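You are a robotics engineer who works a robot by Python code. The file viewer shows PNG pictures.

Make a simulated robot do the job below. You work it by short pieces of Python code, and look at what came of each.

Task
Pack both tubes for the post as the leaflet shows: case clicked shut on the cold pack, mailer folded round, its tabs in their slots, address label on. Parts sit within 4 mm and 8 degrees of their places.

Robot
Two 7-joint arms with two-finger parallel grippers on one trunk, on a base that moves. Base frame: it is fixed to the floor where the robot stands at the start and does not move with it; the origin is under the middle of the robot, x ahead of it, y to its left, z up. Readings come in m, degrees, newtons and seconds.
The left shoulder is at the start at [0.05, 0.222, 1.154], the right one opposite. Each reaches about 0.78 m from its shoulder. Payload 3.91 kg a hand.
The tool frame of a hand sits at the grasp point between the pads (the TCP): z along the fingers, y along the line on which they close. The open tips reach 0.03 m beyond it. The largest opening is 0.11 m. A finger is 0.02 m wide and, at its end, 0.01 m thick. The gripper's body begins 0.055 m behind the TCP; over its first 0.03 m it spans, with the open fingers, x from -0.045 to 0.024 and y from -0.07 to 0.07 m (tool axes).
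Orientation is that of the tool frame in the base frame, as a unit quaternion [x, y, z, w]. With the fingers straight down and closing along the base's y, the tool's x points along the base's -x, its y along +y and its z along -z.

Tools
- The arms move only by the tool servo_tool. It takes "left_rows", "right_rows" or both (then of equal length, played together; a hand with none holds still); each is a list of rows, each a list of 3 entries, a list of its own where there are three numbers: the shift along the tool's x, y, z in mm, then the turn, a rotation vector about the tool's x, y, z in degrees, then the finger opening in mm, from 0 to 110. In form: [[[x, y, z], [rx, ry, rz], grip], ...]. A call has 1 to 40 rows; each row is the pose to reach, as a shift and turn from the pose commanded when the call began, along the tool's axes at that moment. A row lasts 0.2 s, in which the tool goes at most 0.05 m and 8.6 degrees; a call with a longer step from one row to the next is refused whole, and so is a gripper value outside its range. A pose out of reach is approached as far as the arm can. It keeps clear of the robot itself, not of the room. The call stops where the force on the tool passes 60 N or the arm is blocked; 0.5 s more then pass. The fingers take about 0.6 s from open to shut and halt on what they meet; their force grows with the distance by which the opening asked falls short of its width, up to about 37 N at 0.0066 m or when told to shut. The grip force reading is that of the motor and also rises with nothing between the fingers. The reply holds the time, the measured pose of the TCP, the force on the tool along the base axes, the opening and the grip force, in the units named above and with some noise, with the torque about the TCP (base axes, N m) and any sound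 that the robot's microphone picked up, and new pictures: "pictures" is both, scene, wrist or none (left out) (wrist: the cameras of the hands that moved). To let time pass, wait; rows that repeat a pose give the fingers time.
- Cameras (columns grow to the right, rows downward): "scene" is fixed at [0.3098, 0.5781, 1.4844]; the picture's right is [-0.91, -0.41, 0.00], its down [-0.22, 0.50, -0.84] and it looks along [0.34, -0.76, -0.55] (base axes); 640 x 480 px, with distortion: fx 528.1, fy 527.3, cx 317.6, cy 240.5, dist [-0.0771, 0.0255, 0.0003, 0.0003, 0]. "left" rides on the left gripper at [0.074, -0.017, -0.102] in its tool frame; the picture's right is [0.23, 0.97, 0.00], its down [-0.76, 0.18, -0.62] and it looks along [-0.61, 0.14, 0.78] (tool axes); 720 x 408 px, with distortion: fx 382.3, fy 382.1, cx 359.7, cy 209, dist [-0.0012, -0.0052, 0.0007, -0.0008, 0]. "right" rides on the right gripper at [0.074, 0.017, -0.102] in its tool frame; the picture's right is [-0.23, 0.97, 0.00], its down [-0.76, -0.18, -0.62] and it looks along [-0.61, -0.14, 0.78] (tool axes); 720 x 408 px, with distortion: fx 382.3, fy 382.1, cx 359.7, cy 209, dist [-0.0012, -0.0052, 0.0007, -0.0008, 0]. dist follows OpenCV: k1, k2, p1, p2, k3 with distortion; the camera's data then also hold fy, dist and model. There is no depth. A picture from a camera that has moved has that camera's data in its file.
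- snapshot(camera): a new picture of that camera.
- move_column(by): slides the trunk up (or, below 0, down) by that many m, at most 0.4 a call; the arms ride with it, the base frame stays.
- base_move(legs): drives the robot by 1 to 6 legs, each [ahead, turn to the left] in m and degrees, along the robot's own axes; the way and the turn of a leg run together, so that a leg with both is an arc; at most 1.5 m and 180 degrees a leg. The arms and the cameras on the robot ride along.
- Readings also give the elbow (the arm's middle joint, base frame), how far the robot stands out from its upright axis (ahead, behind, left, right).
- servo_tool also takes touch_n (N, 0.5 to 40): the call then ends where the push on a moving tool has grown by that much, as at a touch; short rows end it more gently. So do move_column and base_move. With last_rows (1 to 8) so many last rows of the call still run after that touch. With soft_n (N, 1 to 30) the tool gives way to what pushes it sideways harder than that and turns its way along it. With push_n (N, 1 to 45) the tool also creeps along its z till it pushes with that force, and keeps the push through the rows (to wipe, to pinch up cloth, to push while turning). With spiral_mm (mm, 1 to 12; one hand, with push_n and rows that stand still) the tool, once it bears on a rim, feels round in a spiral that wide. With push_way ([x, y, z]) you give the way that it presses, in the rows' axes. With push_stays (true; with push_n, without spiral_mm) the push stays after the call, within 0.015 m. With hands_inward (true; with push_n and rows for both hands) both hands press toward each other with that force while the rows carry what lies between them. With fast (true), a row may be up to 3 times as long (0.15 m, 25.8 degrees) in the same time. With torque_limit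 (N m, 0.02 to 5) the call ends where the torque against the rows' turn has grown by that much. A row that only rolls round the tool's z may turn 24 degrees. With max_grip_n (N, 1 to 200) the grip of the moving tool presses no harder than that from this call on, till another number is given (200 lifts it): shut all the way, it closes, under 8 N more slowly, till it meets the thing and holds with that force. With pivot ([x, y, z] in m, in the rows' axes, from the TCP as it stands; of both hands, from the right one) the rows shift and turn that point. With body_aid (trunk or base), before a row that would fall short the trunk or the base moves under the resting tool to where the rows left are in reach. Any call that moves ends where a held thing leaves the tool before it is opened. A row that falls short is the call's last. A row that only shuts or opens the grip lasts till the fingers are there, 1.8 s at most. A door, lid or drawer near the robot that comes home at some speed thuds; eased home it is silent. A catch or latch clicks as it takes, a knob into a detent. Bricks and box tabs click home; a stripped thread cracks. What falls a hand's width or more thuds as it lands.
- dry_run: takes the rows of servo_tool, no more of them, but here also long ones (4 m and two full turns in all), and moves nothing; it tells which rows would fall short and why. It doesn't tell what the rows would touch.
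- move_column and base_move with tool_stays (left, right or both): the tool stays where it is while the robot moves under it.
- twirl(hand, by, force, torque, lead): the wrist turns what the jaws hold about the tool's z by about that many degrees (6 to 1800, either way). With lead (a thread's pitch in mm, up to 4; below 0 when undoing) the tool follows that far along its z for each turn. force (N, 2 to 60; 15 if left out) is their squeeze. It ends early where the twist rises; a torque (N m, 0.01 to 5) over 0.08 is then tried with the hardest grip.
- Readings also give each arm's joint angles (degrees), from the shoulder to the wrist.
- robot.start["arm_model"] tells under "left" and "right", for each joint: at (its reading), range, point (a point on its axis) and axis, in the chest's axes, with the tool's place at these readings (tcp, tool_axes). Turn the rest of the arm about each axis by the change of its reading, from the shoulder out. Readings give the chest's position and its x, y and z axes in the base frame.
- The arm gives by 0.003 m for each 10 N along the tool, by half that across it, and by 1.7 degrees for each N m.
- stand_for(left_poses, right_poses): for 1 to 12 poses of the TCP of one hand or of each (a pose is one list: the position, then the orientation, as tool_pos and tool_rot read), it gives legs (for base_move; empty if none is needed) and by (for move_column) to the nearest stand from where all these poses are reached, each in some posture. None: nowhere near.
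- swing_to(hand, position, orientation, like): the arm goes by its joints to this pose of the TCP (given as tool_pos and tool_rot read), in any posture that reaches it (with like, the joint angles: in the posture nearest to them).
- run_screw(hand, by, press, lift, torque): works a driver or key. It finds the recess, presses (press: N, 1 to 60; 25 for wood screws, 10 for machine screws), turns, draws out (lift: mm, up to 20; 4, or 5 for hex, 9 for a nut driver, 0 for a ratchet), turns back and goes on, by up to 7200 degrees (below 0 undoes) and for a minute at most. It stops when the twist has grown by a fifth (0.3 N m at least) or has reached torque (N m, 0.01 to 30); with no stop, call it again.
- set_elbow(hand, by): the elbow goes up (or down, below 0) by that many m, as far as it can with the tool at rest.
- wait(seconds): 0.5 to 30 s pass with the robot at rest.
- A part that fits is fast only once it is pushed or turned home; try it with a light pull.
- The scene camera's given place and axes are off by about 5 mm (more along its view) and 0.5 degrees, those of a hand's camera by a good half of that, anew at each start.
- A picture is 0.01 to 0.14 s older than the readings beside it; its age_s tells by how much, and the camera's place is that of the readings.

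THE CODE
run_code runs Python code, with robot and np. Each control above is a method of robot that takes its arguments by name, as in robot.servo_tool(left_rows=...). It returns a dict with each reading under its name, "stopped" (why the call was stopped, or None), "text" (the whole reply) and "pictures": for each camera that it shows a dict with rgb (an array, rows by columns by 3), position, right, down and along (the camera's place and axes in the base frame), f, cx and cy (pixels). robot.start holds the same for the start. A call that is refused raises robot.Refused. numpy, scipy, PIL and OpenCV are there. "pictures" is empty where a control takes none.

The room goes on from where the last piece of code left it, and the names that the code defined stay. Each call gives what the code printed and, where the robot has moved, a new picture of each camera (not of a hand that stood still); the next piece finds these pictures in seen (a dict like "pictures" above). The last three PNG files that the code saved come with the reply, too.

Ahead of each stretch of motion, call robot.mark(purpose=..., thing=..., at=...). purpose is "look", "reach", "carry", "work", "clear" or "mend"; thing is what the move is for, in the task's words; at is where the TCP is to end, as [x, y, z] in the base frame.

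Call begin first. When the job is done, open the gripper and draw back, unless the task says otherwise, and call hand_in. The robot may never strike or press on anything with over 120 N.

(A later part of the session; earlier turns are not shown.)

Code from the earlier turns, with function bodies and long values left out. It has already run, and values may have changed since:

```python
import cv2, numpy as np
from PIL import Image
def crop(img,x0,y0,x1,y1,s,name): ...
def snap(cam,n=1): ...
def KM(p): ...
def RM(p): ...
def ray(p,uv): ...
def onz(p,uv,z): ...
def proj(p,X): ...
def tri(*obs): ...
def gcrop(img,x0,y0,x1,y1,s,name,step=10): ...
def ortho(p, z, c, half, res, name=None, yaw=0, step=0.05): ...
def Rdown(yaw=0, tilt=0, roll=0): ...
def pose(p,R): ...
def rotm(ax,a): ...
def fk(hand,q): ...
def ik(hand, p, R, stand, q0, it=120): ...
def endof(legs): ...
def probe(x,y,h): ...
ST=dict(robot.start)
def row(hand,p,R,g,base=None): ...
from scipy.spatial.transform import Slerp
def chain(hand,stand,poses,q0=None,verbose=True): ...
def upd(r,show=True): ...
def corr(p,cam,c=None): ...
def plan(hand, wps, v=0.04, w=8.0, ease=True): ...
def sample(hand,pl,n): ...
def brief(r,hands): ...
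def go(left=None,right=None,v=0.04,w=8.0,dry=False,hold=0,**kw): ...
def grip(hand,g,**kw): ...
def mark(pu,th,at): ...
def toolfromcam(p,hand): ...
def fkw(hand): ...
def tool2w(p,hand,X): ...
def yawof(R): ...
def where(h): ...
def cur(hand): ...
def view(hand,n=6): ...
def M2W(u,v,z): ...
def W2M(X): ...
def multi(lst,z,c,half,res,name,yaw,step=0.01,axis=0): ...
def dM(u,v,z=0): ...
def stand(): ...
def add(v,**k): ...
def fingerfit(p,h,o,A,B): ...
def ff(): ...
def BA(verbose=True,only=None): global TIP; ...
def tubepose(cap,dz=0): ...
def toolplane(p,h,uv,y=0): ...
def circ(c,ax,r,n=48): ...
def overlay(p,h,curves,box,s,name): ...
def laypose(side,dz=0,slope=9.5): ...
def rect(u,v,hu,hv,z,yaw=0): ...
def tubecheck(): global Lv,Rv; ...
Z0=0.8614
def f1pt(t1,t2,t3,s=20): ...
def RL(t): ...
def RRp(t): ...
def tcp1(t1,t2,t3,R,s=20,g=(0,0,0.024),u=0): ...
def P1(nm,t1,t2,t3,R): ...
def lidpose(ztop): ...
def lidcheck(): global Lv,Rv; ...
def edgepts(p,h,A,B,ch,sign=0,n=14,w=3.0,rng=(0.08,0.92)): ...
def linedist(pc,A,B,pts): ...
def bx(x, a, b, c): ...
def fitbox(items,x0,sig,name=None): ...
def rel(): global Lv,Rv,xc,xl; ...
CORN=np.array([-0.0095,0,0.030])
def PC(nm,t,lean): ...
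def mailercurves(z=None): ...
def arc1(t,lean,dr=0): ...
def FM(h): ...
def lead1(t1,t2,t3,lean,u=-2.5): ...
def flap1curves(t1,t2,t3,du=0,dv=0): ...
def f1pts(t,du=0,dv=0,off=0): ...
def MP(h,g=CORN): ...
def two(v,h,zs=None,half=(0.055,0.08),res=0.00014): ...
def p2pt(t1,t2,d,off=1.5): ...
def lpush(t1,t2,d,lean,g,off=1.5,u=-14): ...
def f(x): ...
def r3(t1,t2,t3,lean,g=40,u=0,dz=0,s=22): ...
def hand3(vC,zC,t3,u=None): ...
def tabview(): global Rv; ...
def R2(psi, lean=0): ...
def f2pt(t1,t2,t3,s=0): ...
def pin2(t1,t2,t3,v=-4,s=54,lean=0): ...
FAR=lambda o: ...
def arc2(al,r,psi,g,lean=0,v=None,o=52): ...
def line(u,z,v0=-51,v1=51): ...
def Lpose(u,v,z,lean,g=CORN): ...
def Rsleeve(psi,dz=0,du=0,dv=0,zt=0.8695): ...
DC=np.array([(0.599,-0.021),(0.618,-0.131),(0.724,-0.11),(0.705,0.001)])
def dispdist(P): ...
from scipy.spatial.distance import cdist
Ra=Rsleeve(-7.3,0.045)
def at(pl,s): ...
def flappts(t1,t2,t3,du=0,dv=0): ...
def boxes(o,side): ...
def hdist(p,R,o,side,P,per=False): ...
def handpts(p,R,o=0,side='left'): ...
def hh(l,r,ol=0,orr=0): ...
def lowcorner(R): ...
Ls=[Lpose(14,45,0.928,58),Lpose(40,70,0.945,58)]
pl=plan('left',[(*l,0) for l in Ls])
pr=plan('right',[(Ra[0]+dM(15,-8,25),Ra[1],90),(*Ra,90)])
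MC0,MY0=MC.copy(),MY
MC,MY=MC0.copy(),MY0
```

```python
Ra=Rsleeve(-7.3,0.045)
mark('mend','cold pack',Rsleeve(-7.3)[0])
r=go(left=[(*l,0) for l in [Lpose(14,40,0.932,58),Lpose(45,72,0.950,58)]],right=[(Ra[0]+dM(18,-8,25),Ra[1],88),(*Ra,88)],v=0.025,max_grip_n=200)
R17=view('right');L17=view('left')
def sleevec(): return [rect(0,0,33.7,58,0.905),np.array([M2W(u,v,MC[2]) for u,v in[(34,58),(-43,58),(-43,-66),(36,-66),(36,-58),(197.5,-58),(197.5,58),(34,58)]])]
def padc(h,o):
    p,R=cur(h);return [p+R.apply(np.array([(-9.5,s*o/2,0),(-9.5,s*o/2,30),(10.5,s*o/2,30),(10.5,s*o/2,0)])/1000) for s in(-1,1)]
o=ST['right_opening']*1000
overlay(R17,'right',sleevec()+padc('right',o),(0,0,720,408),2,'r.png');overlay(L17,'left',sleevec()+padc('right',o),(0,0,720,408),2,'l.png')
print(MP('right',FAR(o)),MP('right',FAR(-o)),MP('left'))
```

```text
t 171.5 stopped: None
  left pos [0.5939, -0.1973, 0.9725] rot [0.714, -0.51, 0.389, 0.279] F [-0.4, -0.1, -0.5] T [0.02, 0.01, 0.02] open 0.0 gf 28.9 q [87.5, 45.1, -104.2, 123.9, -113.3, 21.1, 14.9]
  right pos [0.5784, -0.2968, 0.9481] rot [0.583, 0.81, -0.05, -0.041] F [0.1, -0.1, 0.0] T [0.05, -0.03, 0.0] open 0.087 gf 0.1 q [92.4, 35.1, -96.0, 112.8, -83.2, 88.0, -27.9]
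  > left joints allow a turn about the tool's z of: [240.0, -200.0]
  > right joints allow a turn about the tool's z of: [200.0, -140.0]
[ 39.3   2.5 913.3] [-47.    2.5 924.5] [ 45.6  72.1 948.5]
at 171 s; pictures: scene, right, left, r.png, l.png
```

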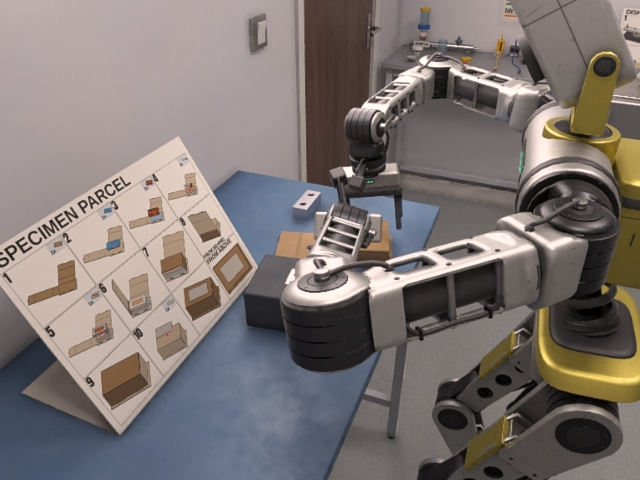

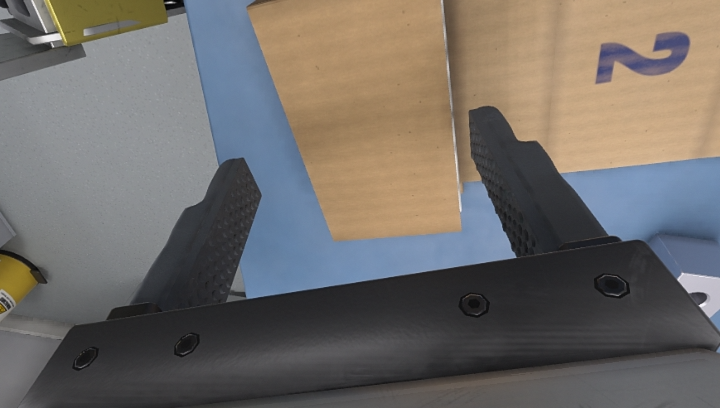

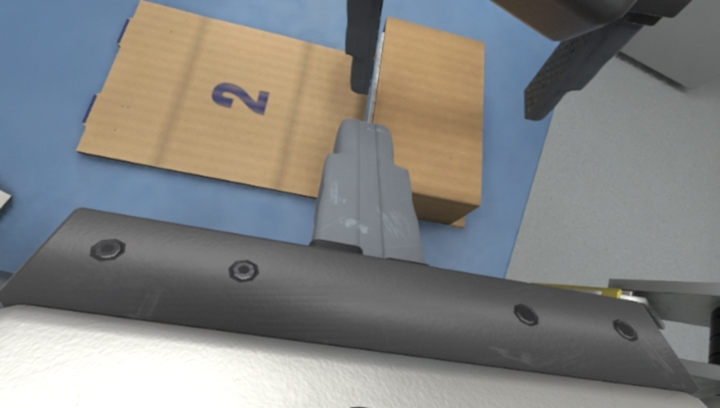

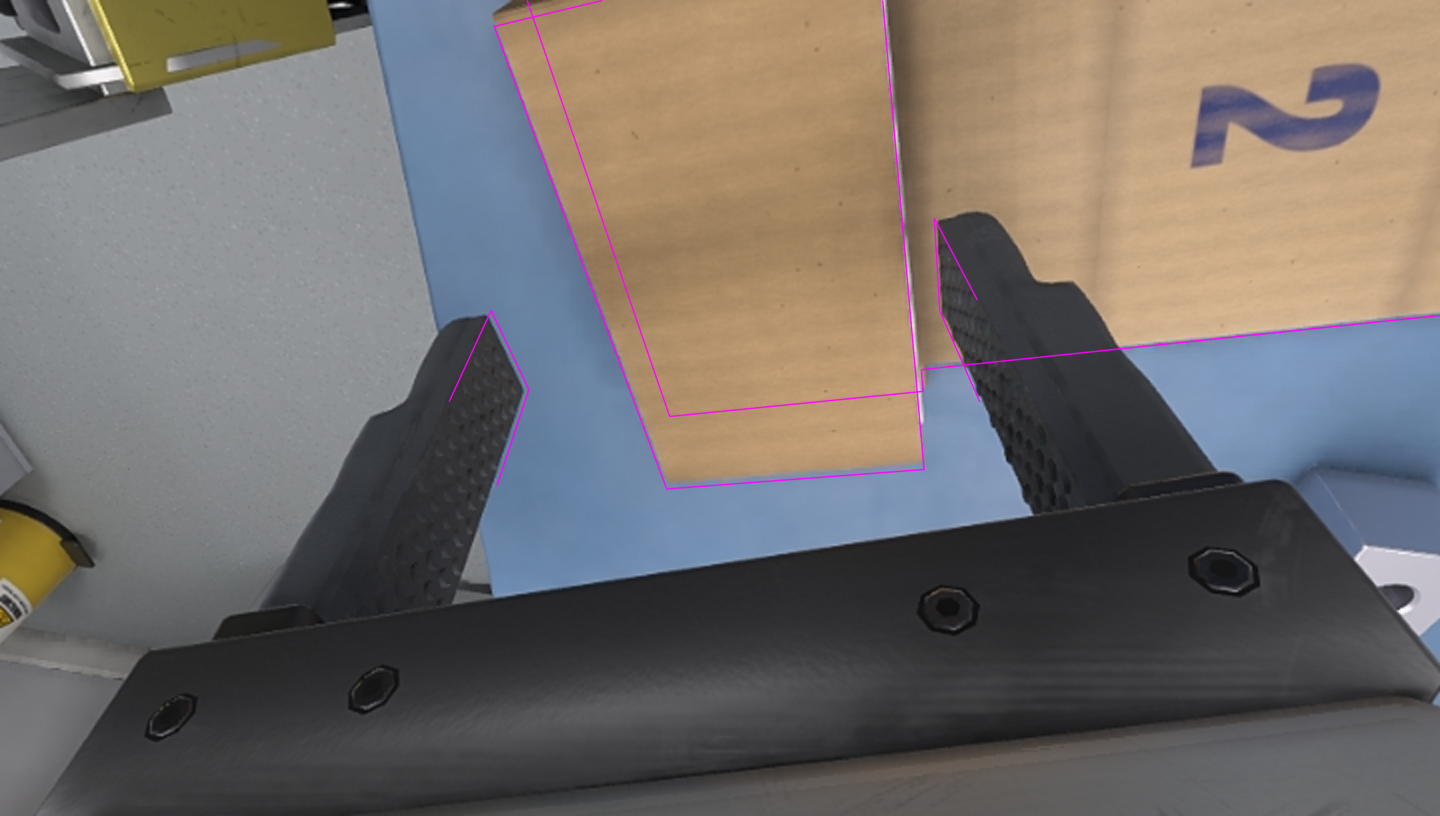

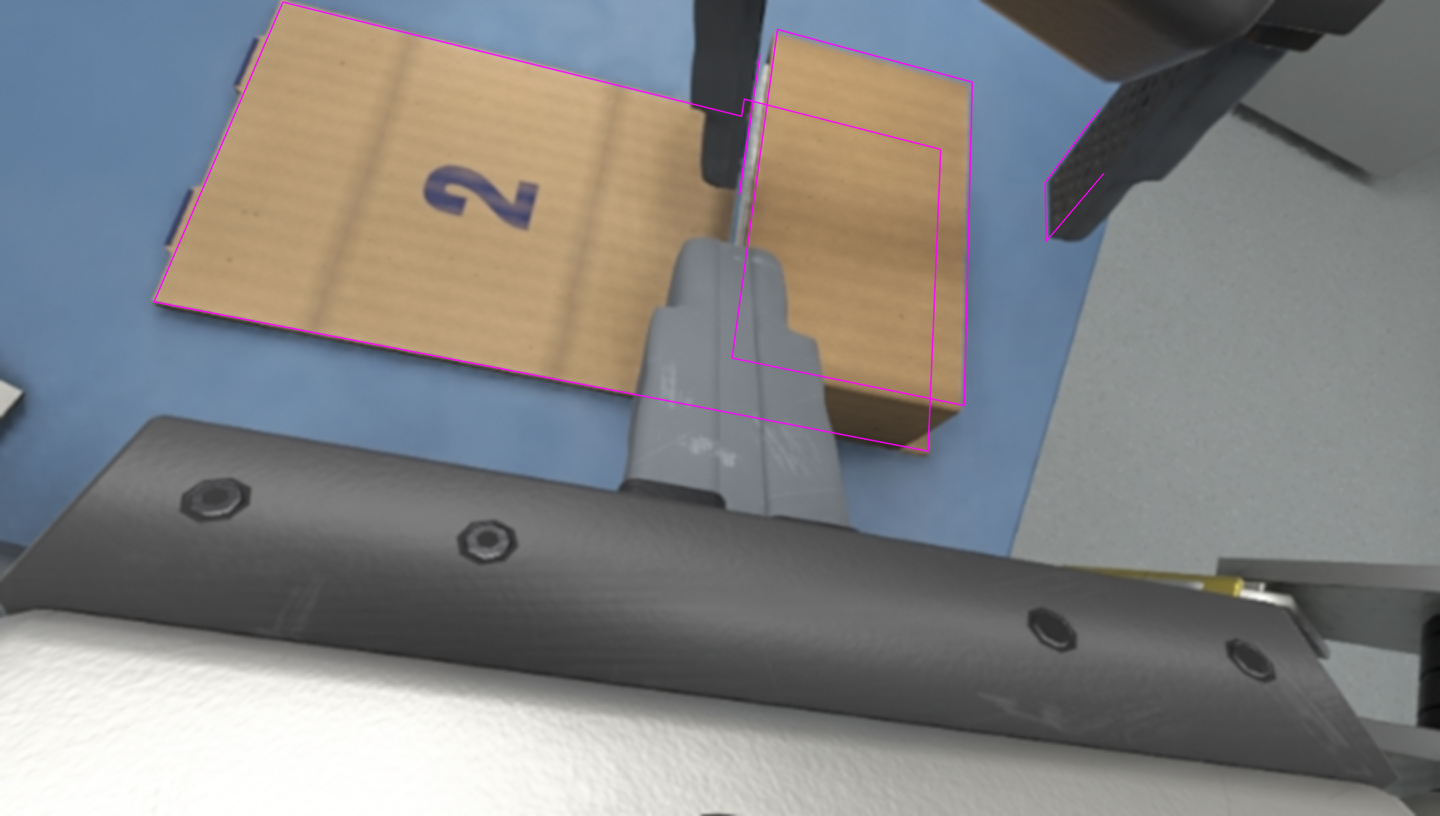

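```python
Rg=Rsleeve(-7.3,0.0008,0.3,-1)
Lw=[(*Lpose(130,72,0.947,55),0)];Rw=[(*Rg,87)]
pl=plan('left',Lw);pr=plan('right',Rw)
print([hh(at(pl,s),at(pr,s),0,87) for s in np.linspace(0,1,11)])
print([float(dispdist(handpts(*at(pl,s)))) for s in np.linspace(0,1,11)])
mark('mend','cold pack',Rg[0])
r=go(left=Lw,right=[(*Rg,88)],v=0.015)
o=ST['right_opening']*1000
R18=view('right');L18=view('left')
overlay(L18,'left',sleevec()+padc('right',o),(0,0,720,408),2,'l.png')
print(MP('right',FAR(o)),MP('right',FAR(-o)),MP('left'))
```

```text
[37.6, 35.9, 34.8, 33.8, 31.3, 31.2, 33.8, 34.0, 34.0, 33.9, 34.7]
[29.1, 29.4, 29.7, 29.9, 30.2, 30.5, 30.7, 30.8, 31.0, 31.2, 31.4]
t 173.3 stopped: None
  left pos [0.6723, -0.1723, 0.9715] rot [0.718, -0.519, 0.376, 0.272] F [-0.1, -0.2, 0.5] T [0.03, -0.01, 0.0] open 0.0 gf 28.7 q [87.8, 42.3, -101.6, 105.5, -72.2, 24.9, -27.4]
  right pos [0.5791, -0.3007, 0.9048] rot [0.582, 0.81, -0.054, -0.038] F [-0.1, -0.9, 0.1] T [0.0, -0.03, 0.0] open 0.087 gf 0.1 q [87.7, 34.8, -99.4, 111.6, -89.1, 84.3, -28.5]
  > left joints allow a turn about the tool's z of: [150.0, -310.0]
  > right joints allow a turn about the tool's z of: [200.0, -140.0]
[ 38.1  -1.9 869.5] [-48.1  -1.9 881. ] [127.6  71.9 946.5]
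at 173 s; pictures: scene, right, left, l.png
```

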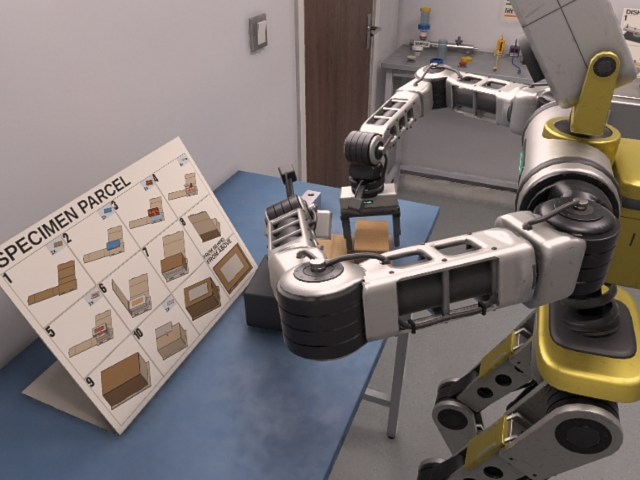

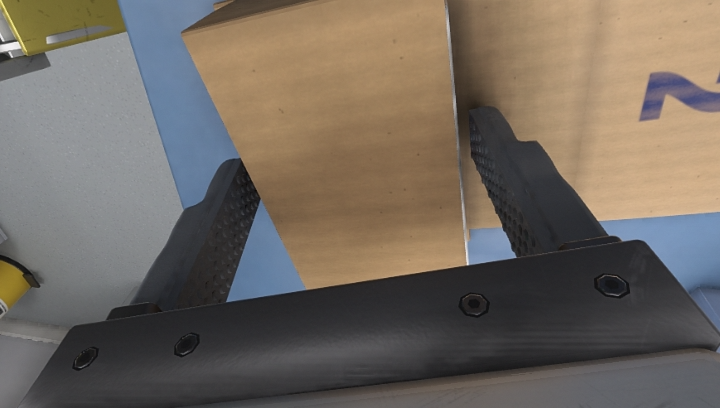

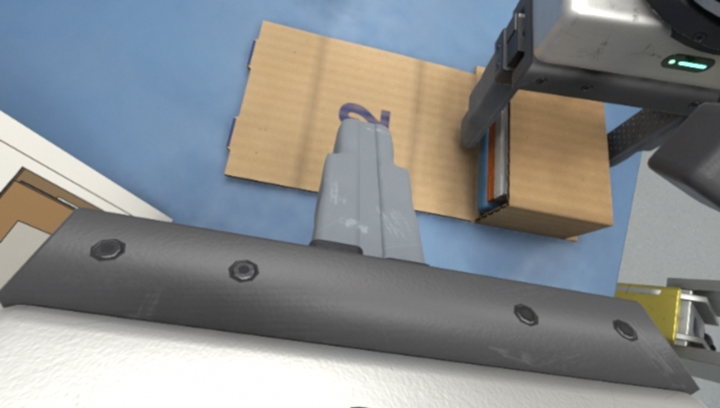

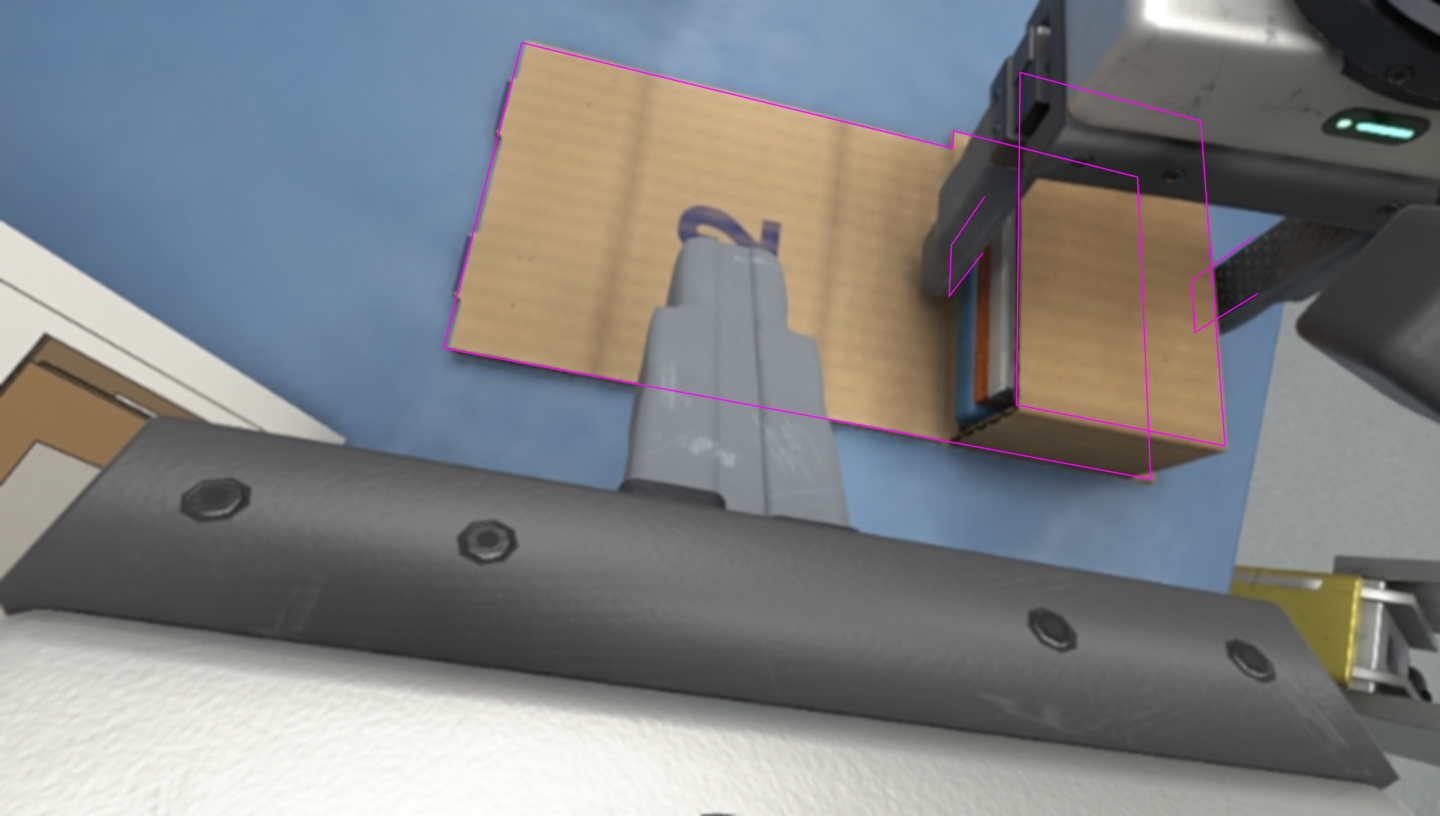

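```python
r=grip('right',0,max_grip_n=7)
o=ST['right_opening']*1000
R19=view('right');L19=view('left')
print(MP('right',FAR(o)),MP('right',FAR(-o)))
def stackc(d=0): return [line(28.75+d,0.8629),line(29.3+d,0.898),line(26.9+d,0.8749,-48,48)]
overlay(L18,'left',sleevec()+stackc(4.5),(440,100,620,250),5,'a.png');overlay(L19,'left',sleevec()+stackc(),(440,100,620,250),5,'b.png')
overlay(L18,'left',[],(440,100,620,250),5,'c.png');overlay(L19,'left',[],(440,100,620,250),5,'d.png')
def tile(names,out,n=2):
    ims=[np.array(Image.open(x)) for x in names]
    import os
    for x in names: os.remove(x)
    Image.fromarray(np.concatenate([np.concatenate(ims[i:i+n],1) for i in range(0,len(ims),n)],0)).save(out)
tile(['a.png','b.png','c.png','d.png'],'t.png')
```

```text
t 175.1 stopped: None
  right pos [0.5804, -0.3005, 0.9036] rot [0.582, 0.81, -0.054, -0.038] F [-0.9, 0.0, -0.2] T [0.0, -0.03, -0.01] open 0.0664 gf 9.4 q [87.7, 34.7, -99.4, 111.4, -89.1, 84.4, -28.5]
  > left_mean force: [-0.07, 0.05, 0.03]
  > right_mean force: [-0.1, -0.05, -0.15]
  > right joints allow a turn about the tool's z of: [200.0, -140.0]
[ 29.2  -1.5 871.3] [-36.7  -1.5 880.1]
at 175 s; pictures: scene, right, t.png
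```

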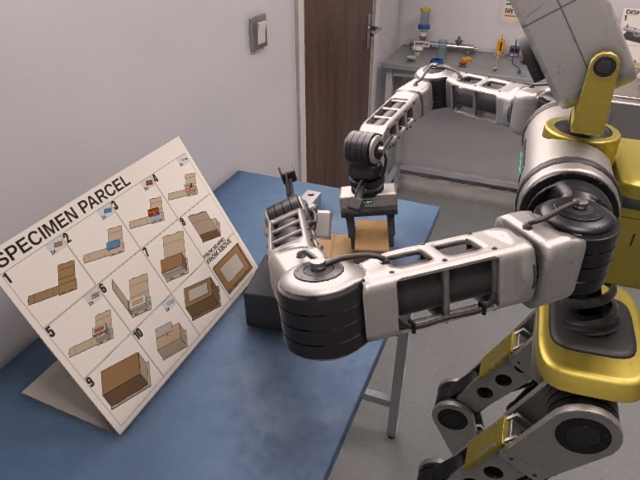

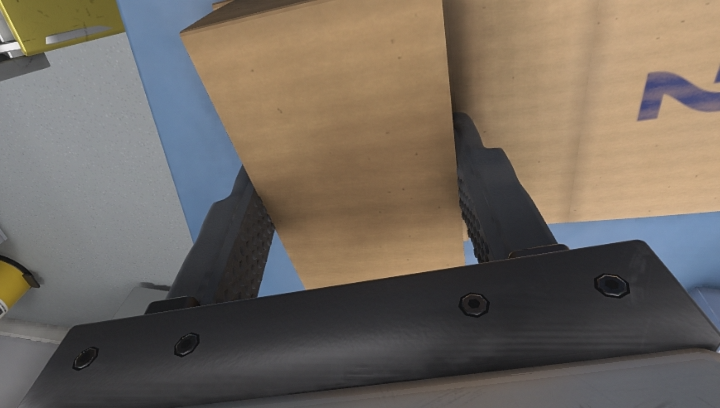

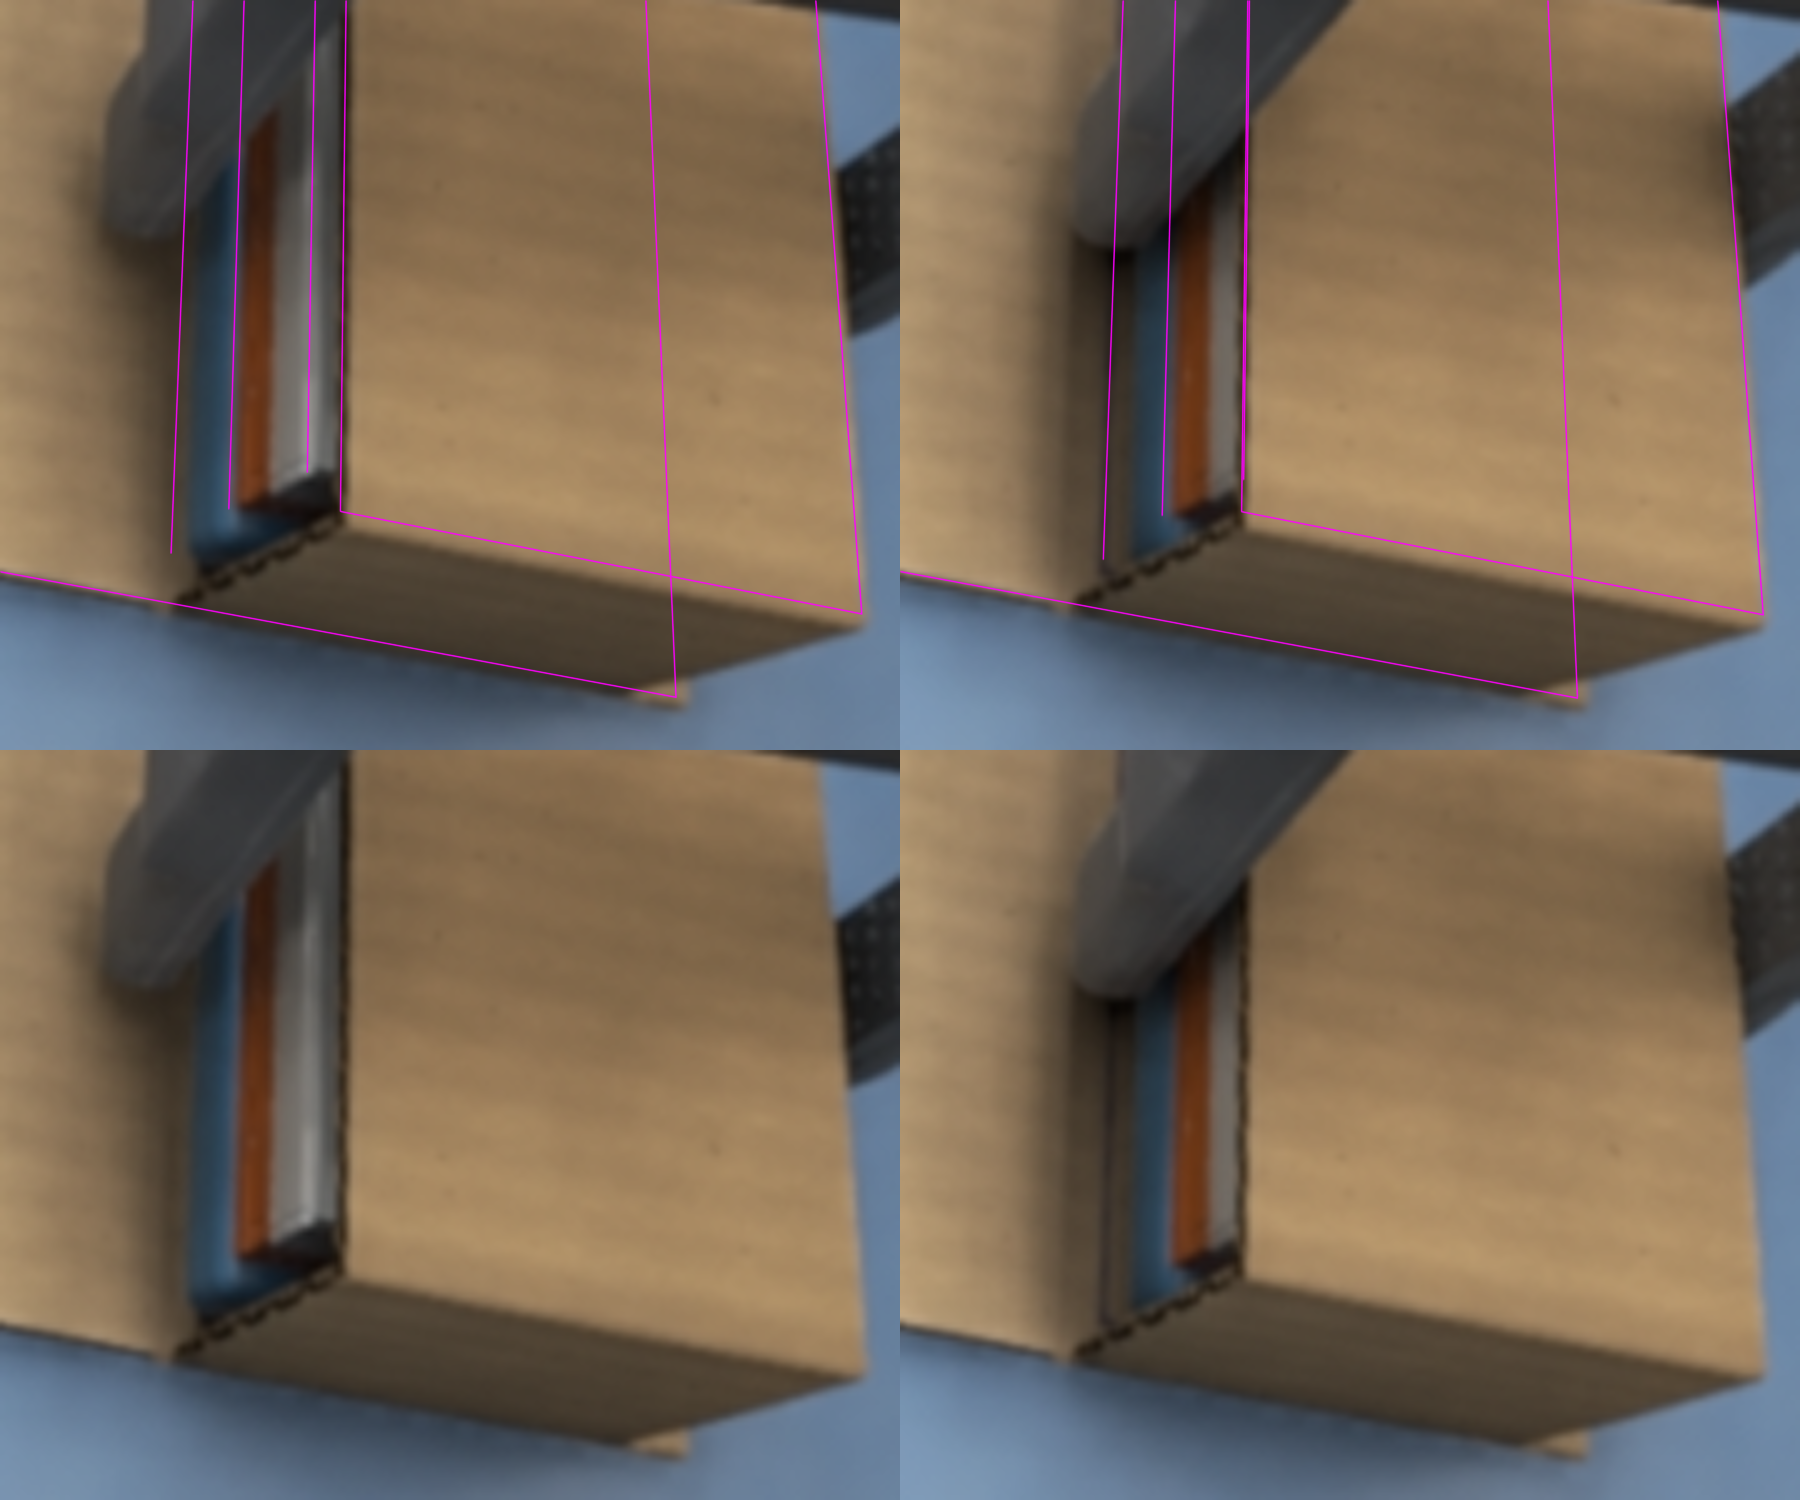

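```python
pg,Rgr=cur('right');MCg,MYg=M2W(-0.5,1.0,MC[2]),MY
mark('work','flap 1 tab (light pull)',pg+[0,0,0.008])
r=go(right=[(pg+[0,0,0.008],Rgr,0)],v=0.003,hold=2)
R20=view('right');L20=view('left');S20=view('scene')
overlay(L20,'left',[],(200,0,680,260),3,'l.png')
overlay(S20,'scene',[],(300,190,420,270),8,'s.png')
```

```text
t 176.2 stopped: None
  right pos [0.5802, -0.3004, 0.9129] rot [0.582, 0.81, -0.055, -0.037] F [1.2, -0.1, -0.6] T [-0.1, -0.01, -0.03] open 0.0664 gf 9.5 q [88.7, 34.9, -98.7, 111.8, -88.0, 85.4, -28.4]
  > left_mean force: [-0.14, 0.15, 0.29]
  > right_mean force: [-0.26, 0.2, -0.73]
  > right joints allow a turn about the tool's z of: [200.0, -140.0]
at 176 s; pictures: scene, right, l.png, s.png
```

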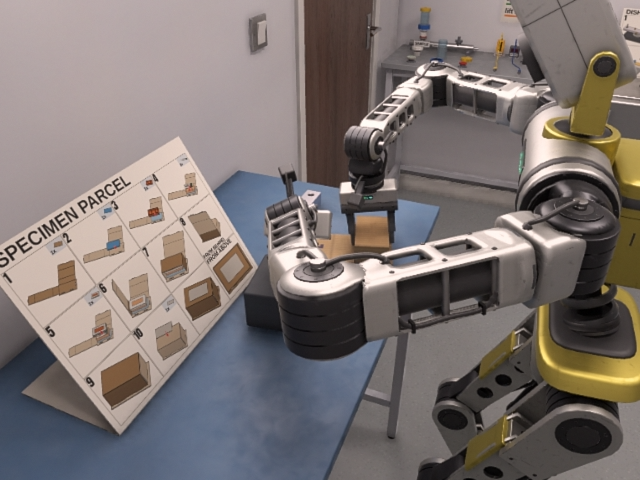

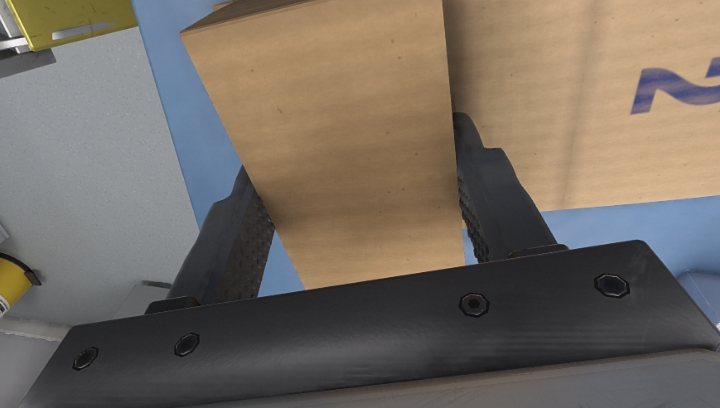

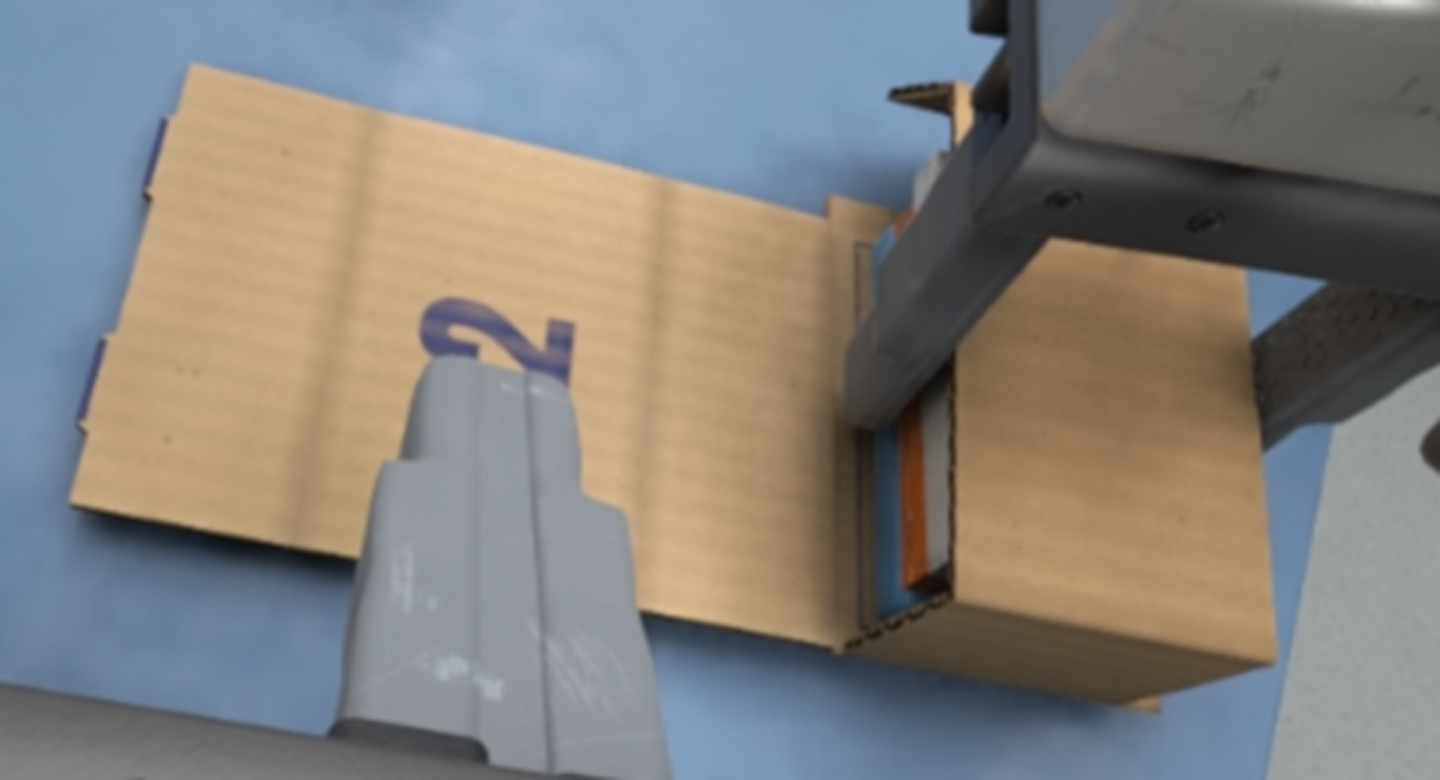

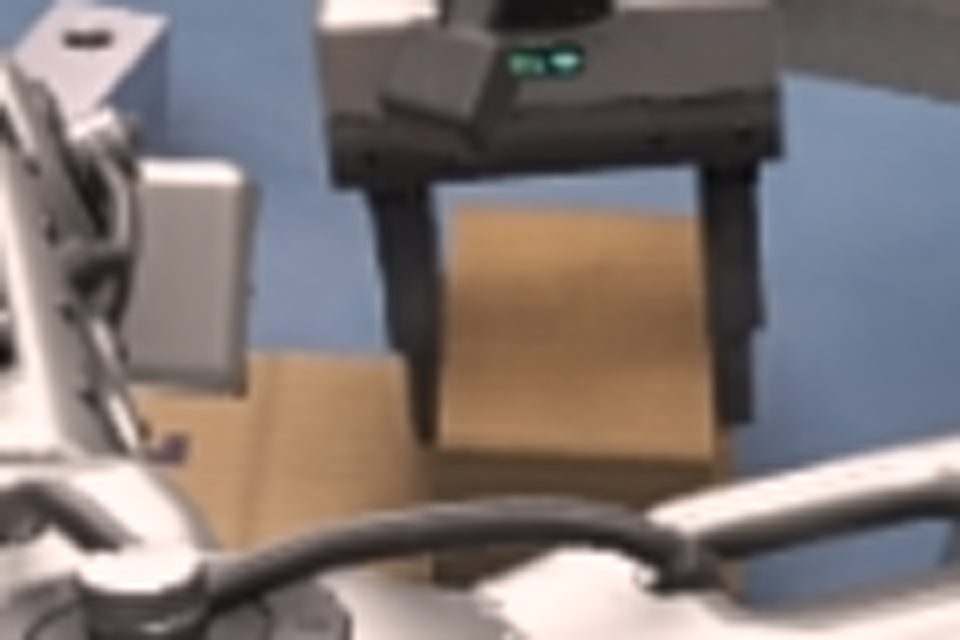

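```python
def onu(p,cam,uv,u):
    q=corr(p,cam);d=ray(q,uv);o=np.array(q['position']);n=dM(1000,0);return W2M(o+d*((M2W(u,0,0.9)-o)@n)/(d@n))
gcrop(L20['rgb'],470,10,550,100,10,'a.png',10)
for uv in[(496.5,32),(519,28.5)]: print(onu(L20,'left',uv,33.2),onu(L20,'left',uv,31.5))
for uv,z in(((476,65.5),0.8629),((263.5,21),0.8629)): print(W2M(onz(corr(L20,'left'),uv,z)))
Rn=(pg,Rgr)
for lean,v in((72,22),(68,25),(75,15)):
    l=Lpose(-8,v,0.907,lean);print(lean,v,hh(l,Rn,0,66),hh(l,Rn,0,80),dispdist(handpts(*l)))
    chain('left',stand(),[('a',*Lpose(40,70,0.945,65)),('b',*l),('c',*Lpose(-8,-5,0.909,60))])
```

```text
[ 33.2 -77.1 886.9] [ 31.5 -80.3 883.8]
[ 33.2 -55.4 914.7] [ 31.5 -58.3 912. ]
[ 36.3 -65.3 862.9]
[195.6 -58.3 862.9]
72 22 13.8 20.1 6.0
   left a [  67.   48.  -87.  124. -112.   22.    2.] err 0.000 max 0.000 [0.43 0.23 1.07]
   left b [  31.   34.  -63.  122. -128.   30.   -9.] err 0.000 max 0.000 [0.38 0.17 0.94]
   left c [  34.   22.  -59.  120. -133.   54.   -3.] err 0.000 max 0.000 [0.41 0.12 0.92]
68 25 14.8 19.0 4.2
   left a [  67.   48.  -87.  124. -112.   22.    2.] err 0.000 max 0.000 [0.43 0.23 1.07]
   left b [  35.   34.  -65.  123. -130.   35.   -3.] err 0.000 max 0.000 [0.39 0.17 0.95]
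   left c [  36.   23.  -61.  120. -133.   52.   -1.] err 0.000 max 0.000 [0.41 0.12 0.93]
75 15 11.8 18.8 12.6
   left a [  67.   48.  -87.  124. -112.   22.    2.] err 0.000 max 0.000 [0.43 0.23 1.07]
   left b [  30.   33.  -63.  120. -126.   27.  -13.] err 0.000 max 0.000 [0.37 0.17 0.93]
   left c [  33.   21.  -58.  120. -133.   54.   -4.] err 0.000 max 0.000 [0.4  0.11 0.92]
at 176 s; pictures: a.png
```

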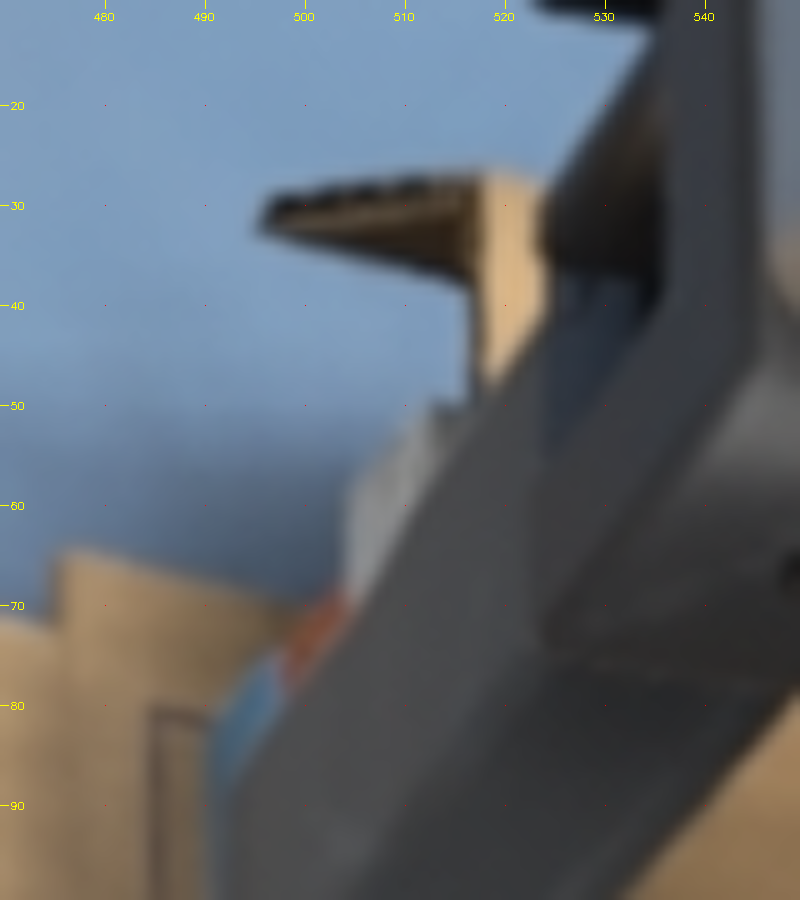

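```python
MC=MCg.copy()
Lw=[(*Lpose(45,66,0.945,66),0),(*Lpose(-15,45,0.925,72),0),(*Lpose(-15,20,0.9085,72),0)];Rw=[(pg+[0,0,0.0003],Rgr,0)]
pl=plan('left',Lw);pr=plan('right',Rw)
a=[hh(at(pl,s),at(pr,s),0,67) for s in np.linspace(0,1,15)];b=[float(dispdist(handpts(*at(pl,s)))) for s in np.linspace(0,1,15)]
print(a,b)
if min(a)>9 and min(b)>8:
    mark('mend','flap 1 tab',Lw[-1][0])
    r=go(left=Lw,right=Rw,v=0.02)
    print(MP('left'),cur('right')[0]-pg)
    R21=view('right');L21=view('left')
    overlay(L21,'left',sleevec(),(0,0,720,408),2,'l.png');overlay(R21,'right',sleevec(),(0,0,720,408),2,'r.png')
```

```text
[35.2, 35.9, 36.2, 26.4, 20.4, 19.1, 19.4, 21.1, 23.3, 27.1, 26.2, 25.5, 25.3, 17.4, 7.8] [30.7, 27.9, 25.0, 22.1, 19.2, 16.4, 13.5, 9.2, 3.5, 4.2, 2.4, 0.0, 4.1, 3.6, 8.4]
at 176 s; pictures: none, as the robot has not moved
```

```python
for u,v,lean in((-15,20,72),(-18,24,72),(-20,26,68),(-20,22,76),(-20,30,62)):
    l=Lpose(u,v,0.9085,lean);print(u,v,lean,hdist(pg,Rgr,67,'right',handpts(*l),True)[:4],hdist(*l,0,'left',handpts(pg,Rgr,67,'right'),True)[:5],dispdist(handpts(*l)))
Lw=[(*Lpose(45,62,0.955,64),0),(*Lpose(-20,45,0.940,70),0),(*Lpose(-19,24,0.9085,71),0)]
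pl=plan('left',Lw)
a=[hh(at(pl,s),at(pr,s),0,67) for s in np.linspace(0,1,15)];b=[float(dispdist(handpts(*at(pl,s)))) for s in np.linspace(0,1,15)]
print(a,b)
```

```text
-15 20 72 [29.  67.8 22.3 40.3] [26.6 54.8 21.9 37.   7.9] 8.4
-18 24 72 [30.9 71.8 26.  44.8] [27.9 58.8 25.7 41.3 10.5] 7.5
-20 26 68 [30.6 64.3 21.2 38.9] [22.4 53.9 21.  35.3 11.2] 9.0
-20 22 76 [31.7 77.7 31.1 51.9] [33.3 63.1 31.1 47.2  9.7] 10.0
-20 30 62 [30.5 53.4 15.4 32.1] [14.7 46.6 15.6 28.3 13.5] 12.0
[35.2, 34.9, 33.3, 21.3, 12.7, 9.6, 8.3, 10.6, 11.6, 15.1, 19.4, 18.1, 17.5, 17.3, 9.9] [30.7, 29.9, 29.0, 28.1, 27.2, 26.3, 25.5, 21.2, 16.3, 16.2, 16.8, 14.8, 10.5, 8.3, 8.5]
at 176 s; pictures: none, as the robot has not moved
```

```python
Lw=[(*Lpose(45,60,0.957,73),0),(*Lpose(-21,42,0.942,75),0),(*Lpose(-19,22,0.9085,75),0)]
pl=plan('left',Lw)
a=[hh(at(pl,s),at(pr,s),0,67) for s in np.linspace(0,1,15)];b=[float(dispdist(handpts(*at(pl,s)))) for s in np.linspace(0,1,15)]
print(a,b)
if min(a)>8 and min(b)>8:
    mark('mend','flap 1 tab',Lw[-1][0])
    r=go(left=Lw,right=Rw,v=0.02)
    print(MP('left'),cur('right')[0]-pg)
    R21=view('right');L21=view('left')
    overlay(L21,'left',sleevec(),(0,0,720,408),2,'l.png');overlay(R21,'right',sleevec(),(0,0,720,408),2,'r.png')
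```

```text
[35.2, 36.4, 34.6, 23.7, 15.1, 12.6, 11.4, 13.0, 15.4, 18.0, 20.0, 16.6, 15.3, 16.4, 9.2] [30.7, 27.8, 24.9, 22.0, 19.2, 16.4, 13.6, 10.2, 6.6, 9.7, 7.9, 8.4, 9.0, 8.3, 9.2]
at 176 s; pictures: none, as the robot has not moved
```

```python
Lw=[(*Lpose(45,60,0.958,73),0),(*Lpose(-23,42,0.948,74),0),(*Lpose(-19,22,0.9085,75),0)]
pl=plan('left',Lw)
a=[hh(at(pl,s),at(pr,s),0,67) for s in np.linspace(0,1,15)];b=[float(dispdist(handpts(*at(pl,s)))) for s in np.linspace(0,1,15)]
print(a,b)
if min(a)>8 and min(b)>8:
    mark('mend','flap 1 tab',Lw[-1][0])
    r=go(left=Lw,right=Rw,v=0.018)
    print(MP('left'),cur('right')[0]-pg)
    R21=view('right');L21=view('left')
    overlay(L21,'left',sleevec(),(0,0,720,408),2,'l.png');overlay(R21,'right',sleevec(),(0,0,720,408),2,'r.png')
```

```text
[35.2, 36.4, 33.8, 22.6, 13.7, 11.4, 10.8, 11.0, 13.2, 14.8, 17.7, 14.9, 13.2, 15.6, 9.2] [30.7, 27.9, 25.0, 22.2, 19.5, 16.8, 14.1, 11.7, 9.5, 14.3, 13.7, 16.3, 10.4, 9.0, 9.2]
t 179.3 stopped: None
  left pos [0.5483, -0.2579, 0.9246] rot [0.644, -0.466, 0.494, 0.353] F [-0.9, 0.3, 0.5] T [0.02, -0.03, 0.0] open 0.0 gf 28.8 q [41.4, 38.2, -78.0, 122.3, -144.0, 18.4, 12.2]
  right pos [0.5829, -0.3, 0.9062] rot [0.582, 0.81, -0.055, -0.037] F [-0.3, 0.3, -0.9] T [-0.1, -0.01, 0.02] open 0.0664 gf 9.6 q [87.7, 34.7, -99.3, 111.2, -89.1, 84.5, -28.7]
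  > left joints allow a turn about the tool's z of: [210.0, -220.0]
  > right joints allow a turn about the tool's z of: [200.0, -140.0]
[-17.1  21.3 907.1] [0.0013 0.0005 0.0002]
at 179 s; pictures: scene, right, left, l.png, r.png
```

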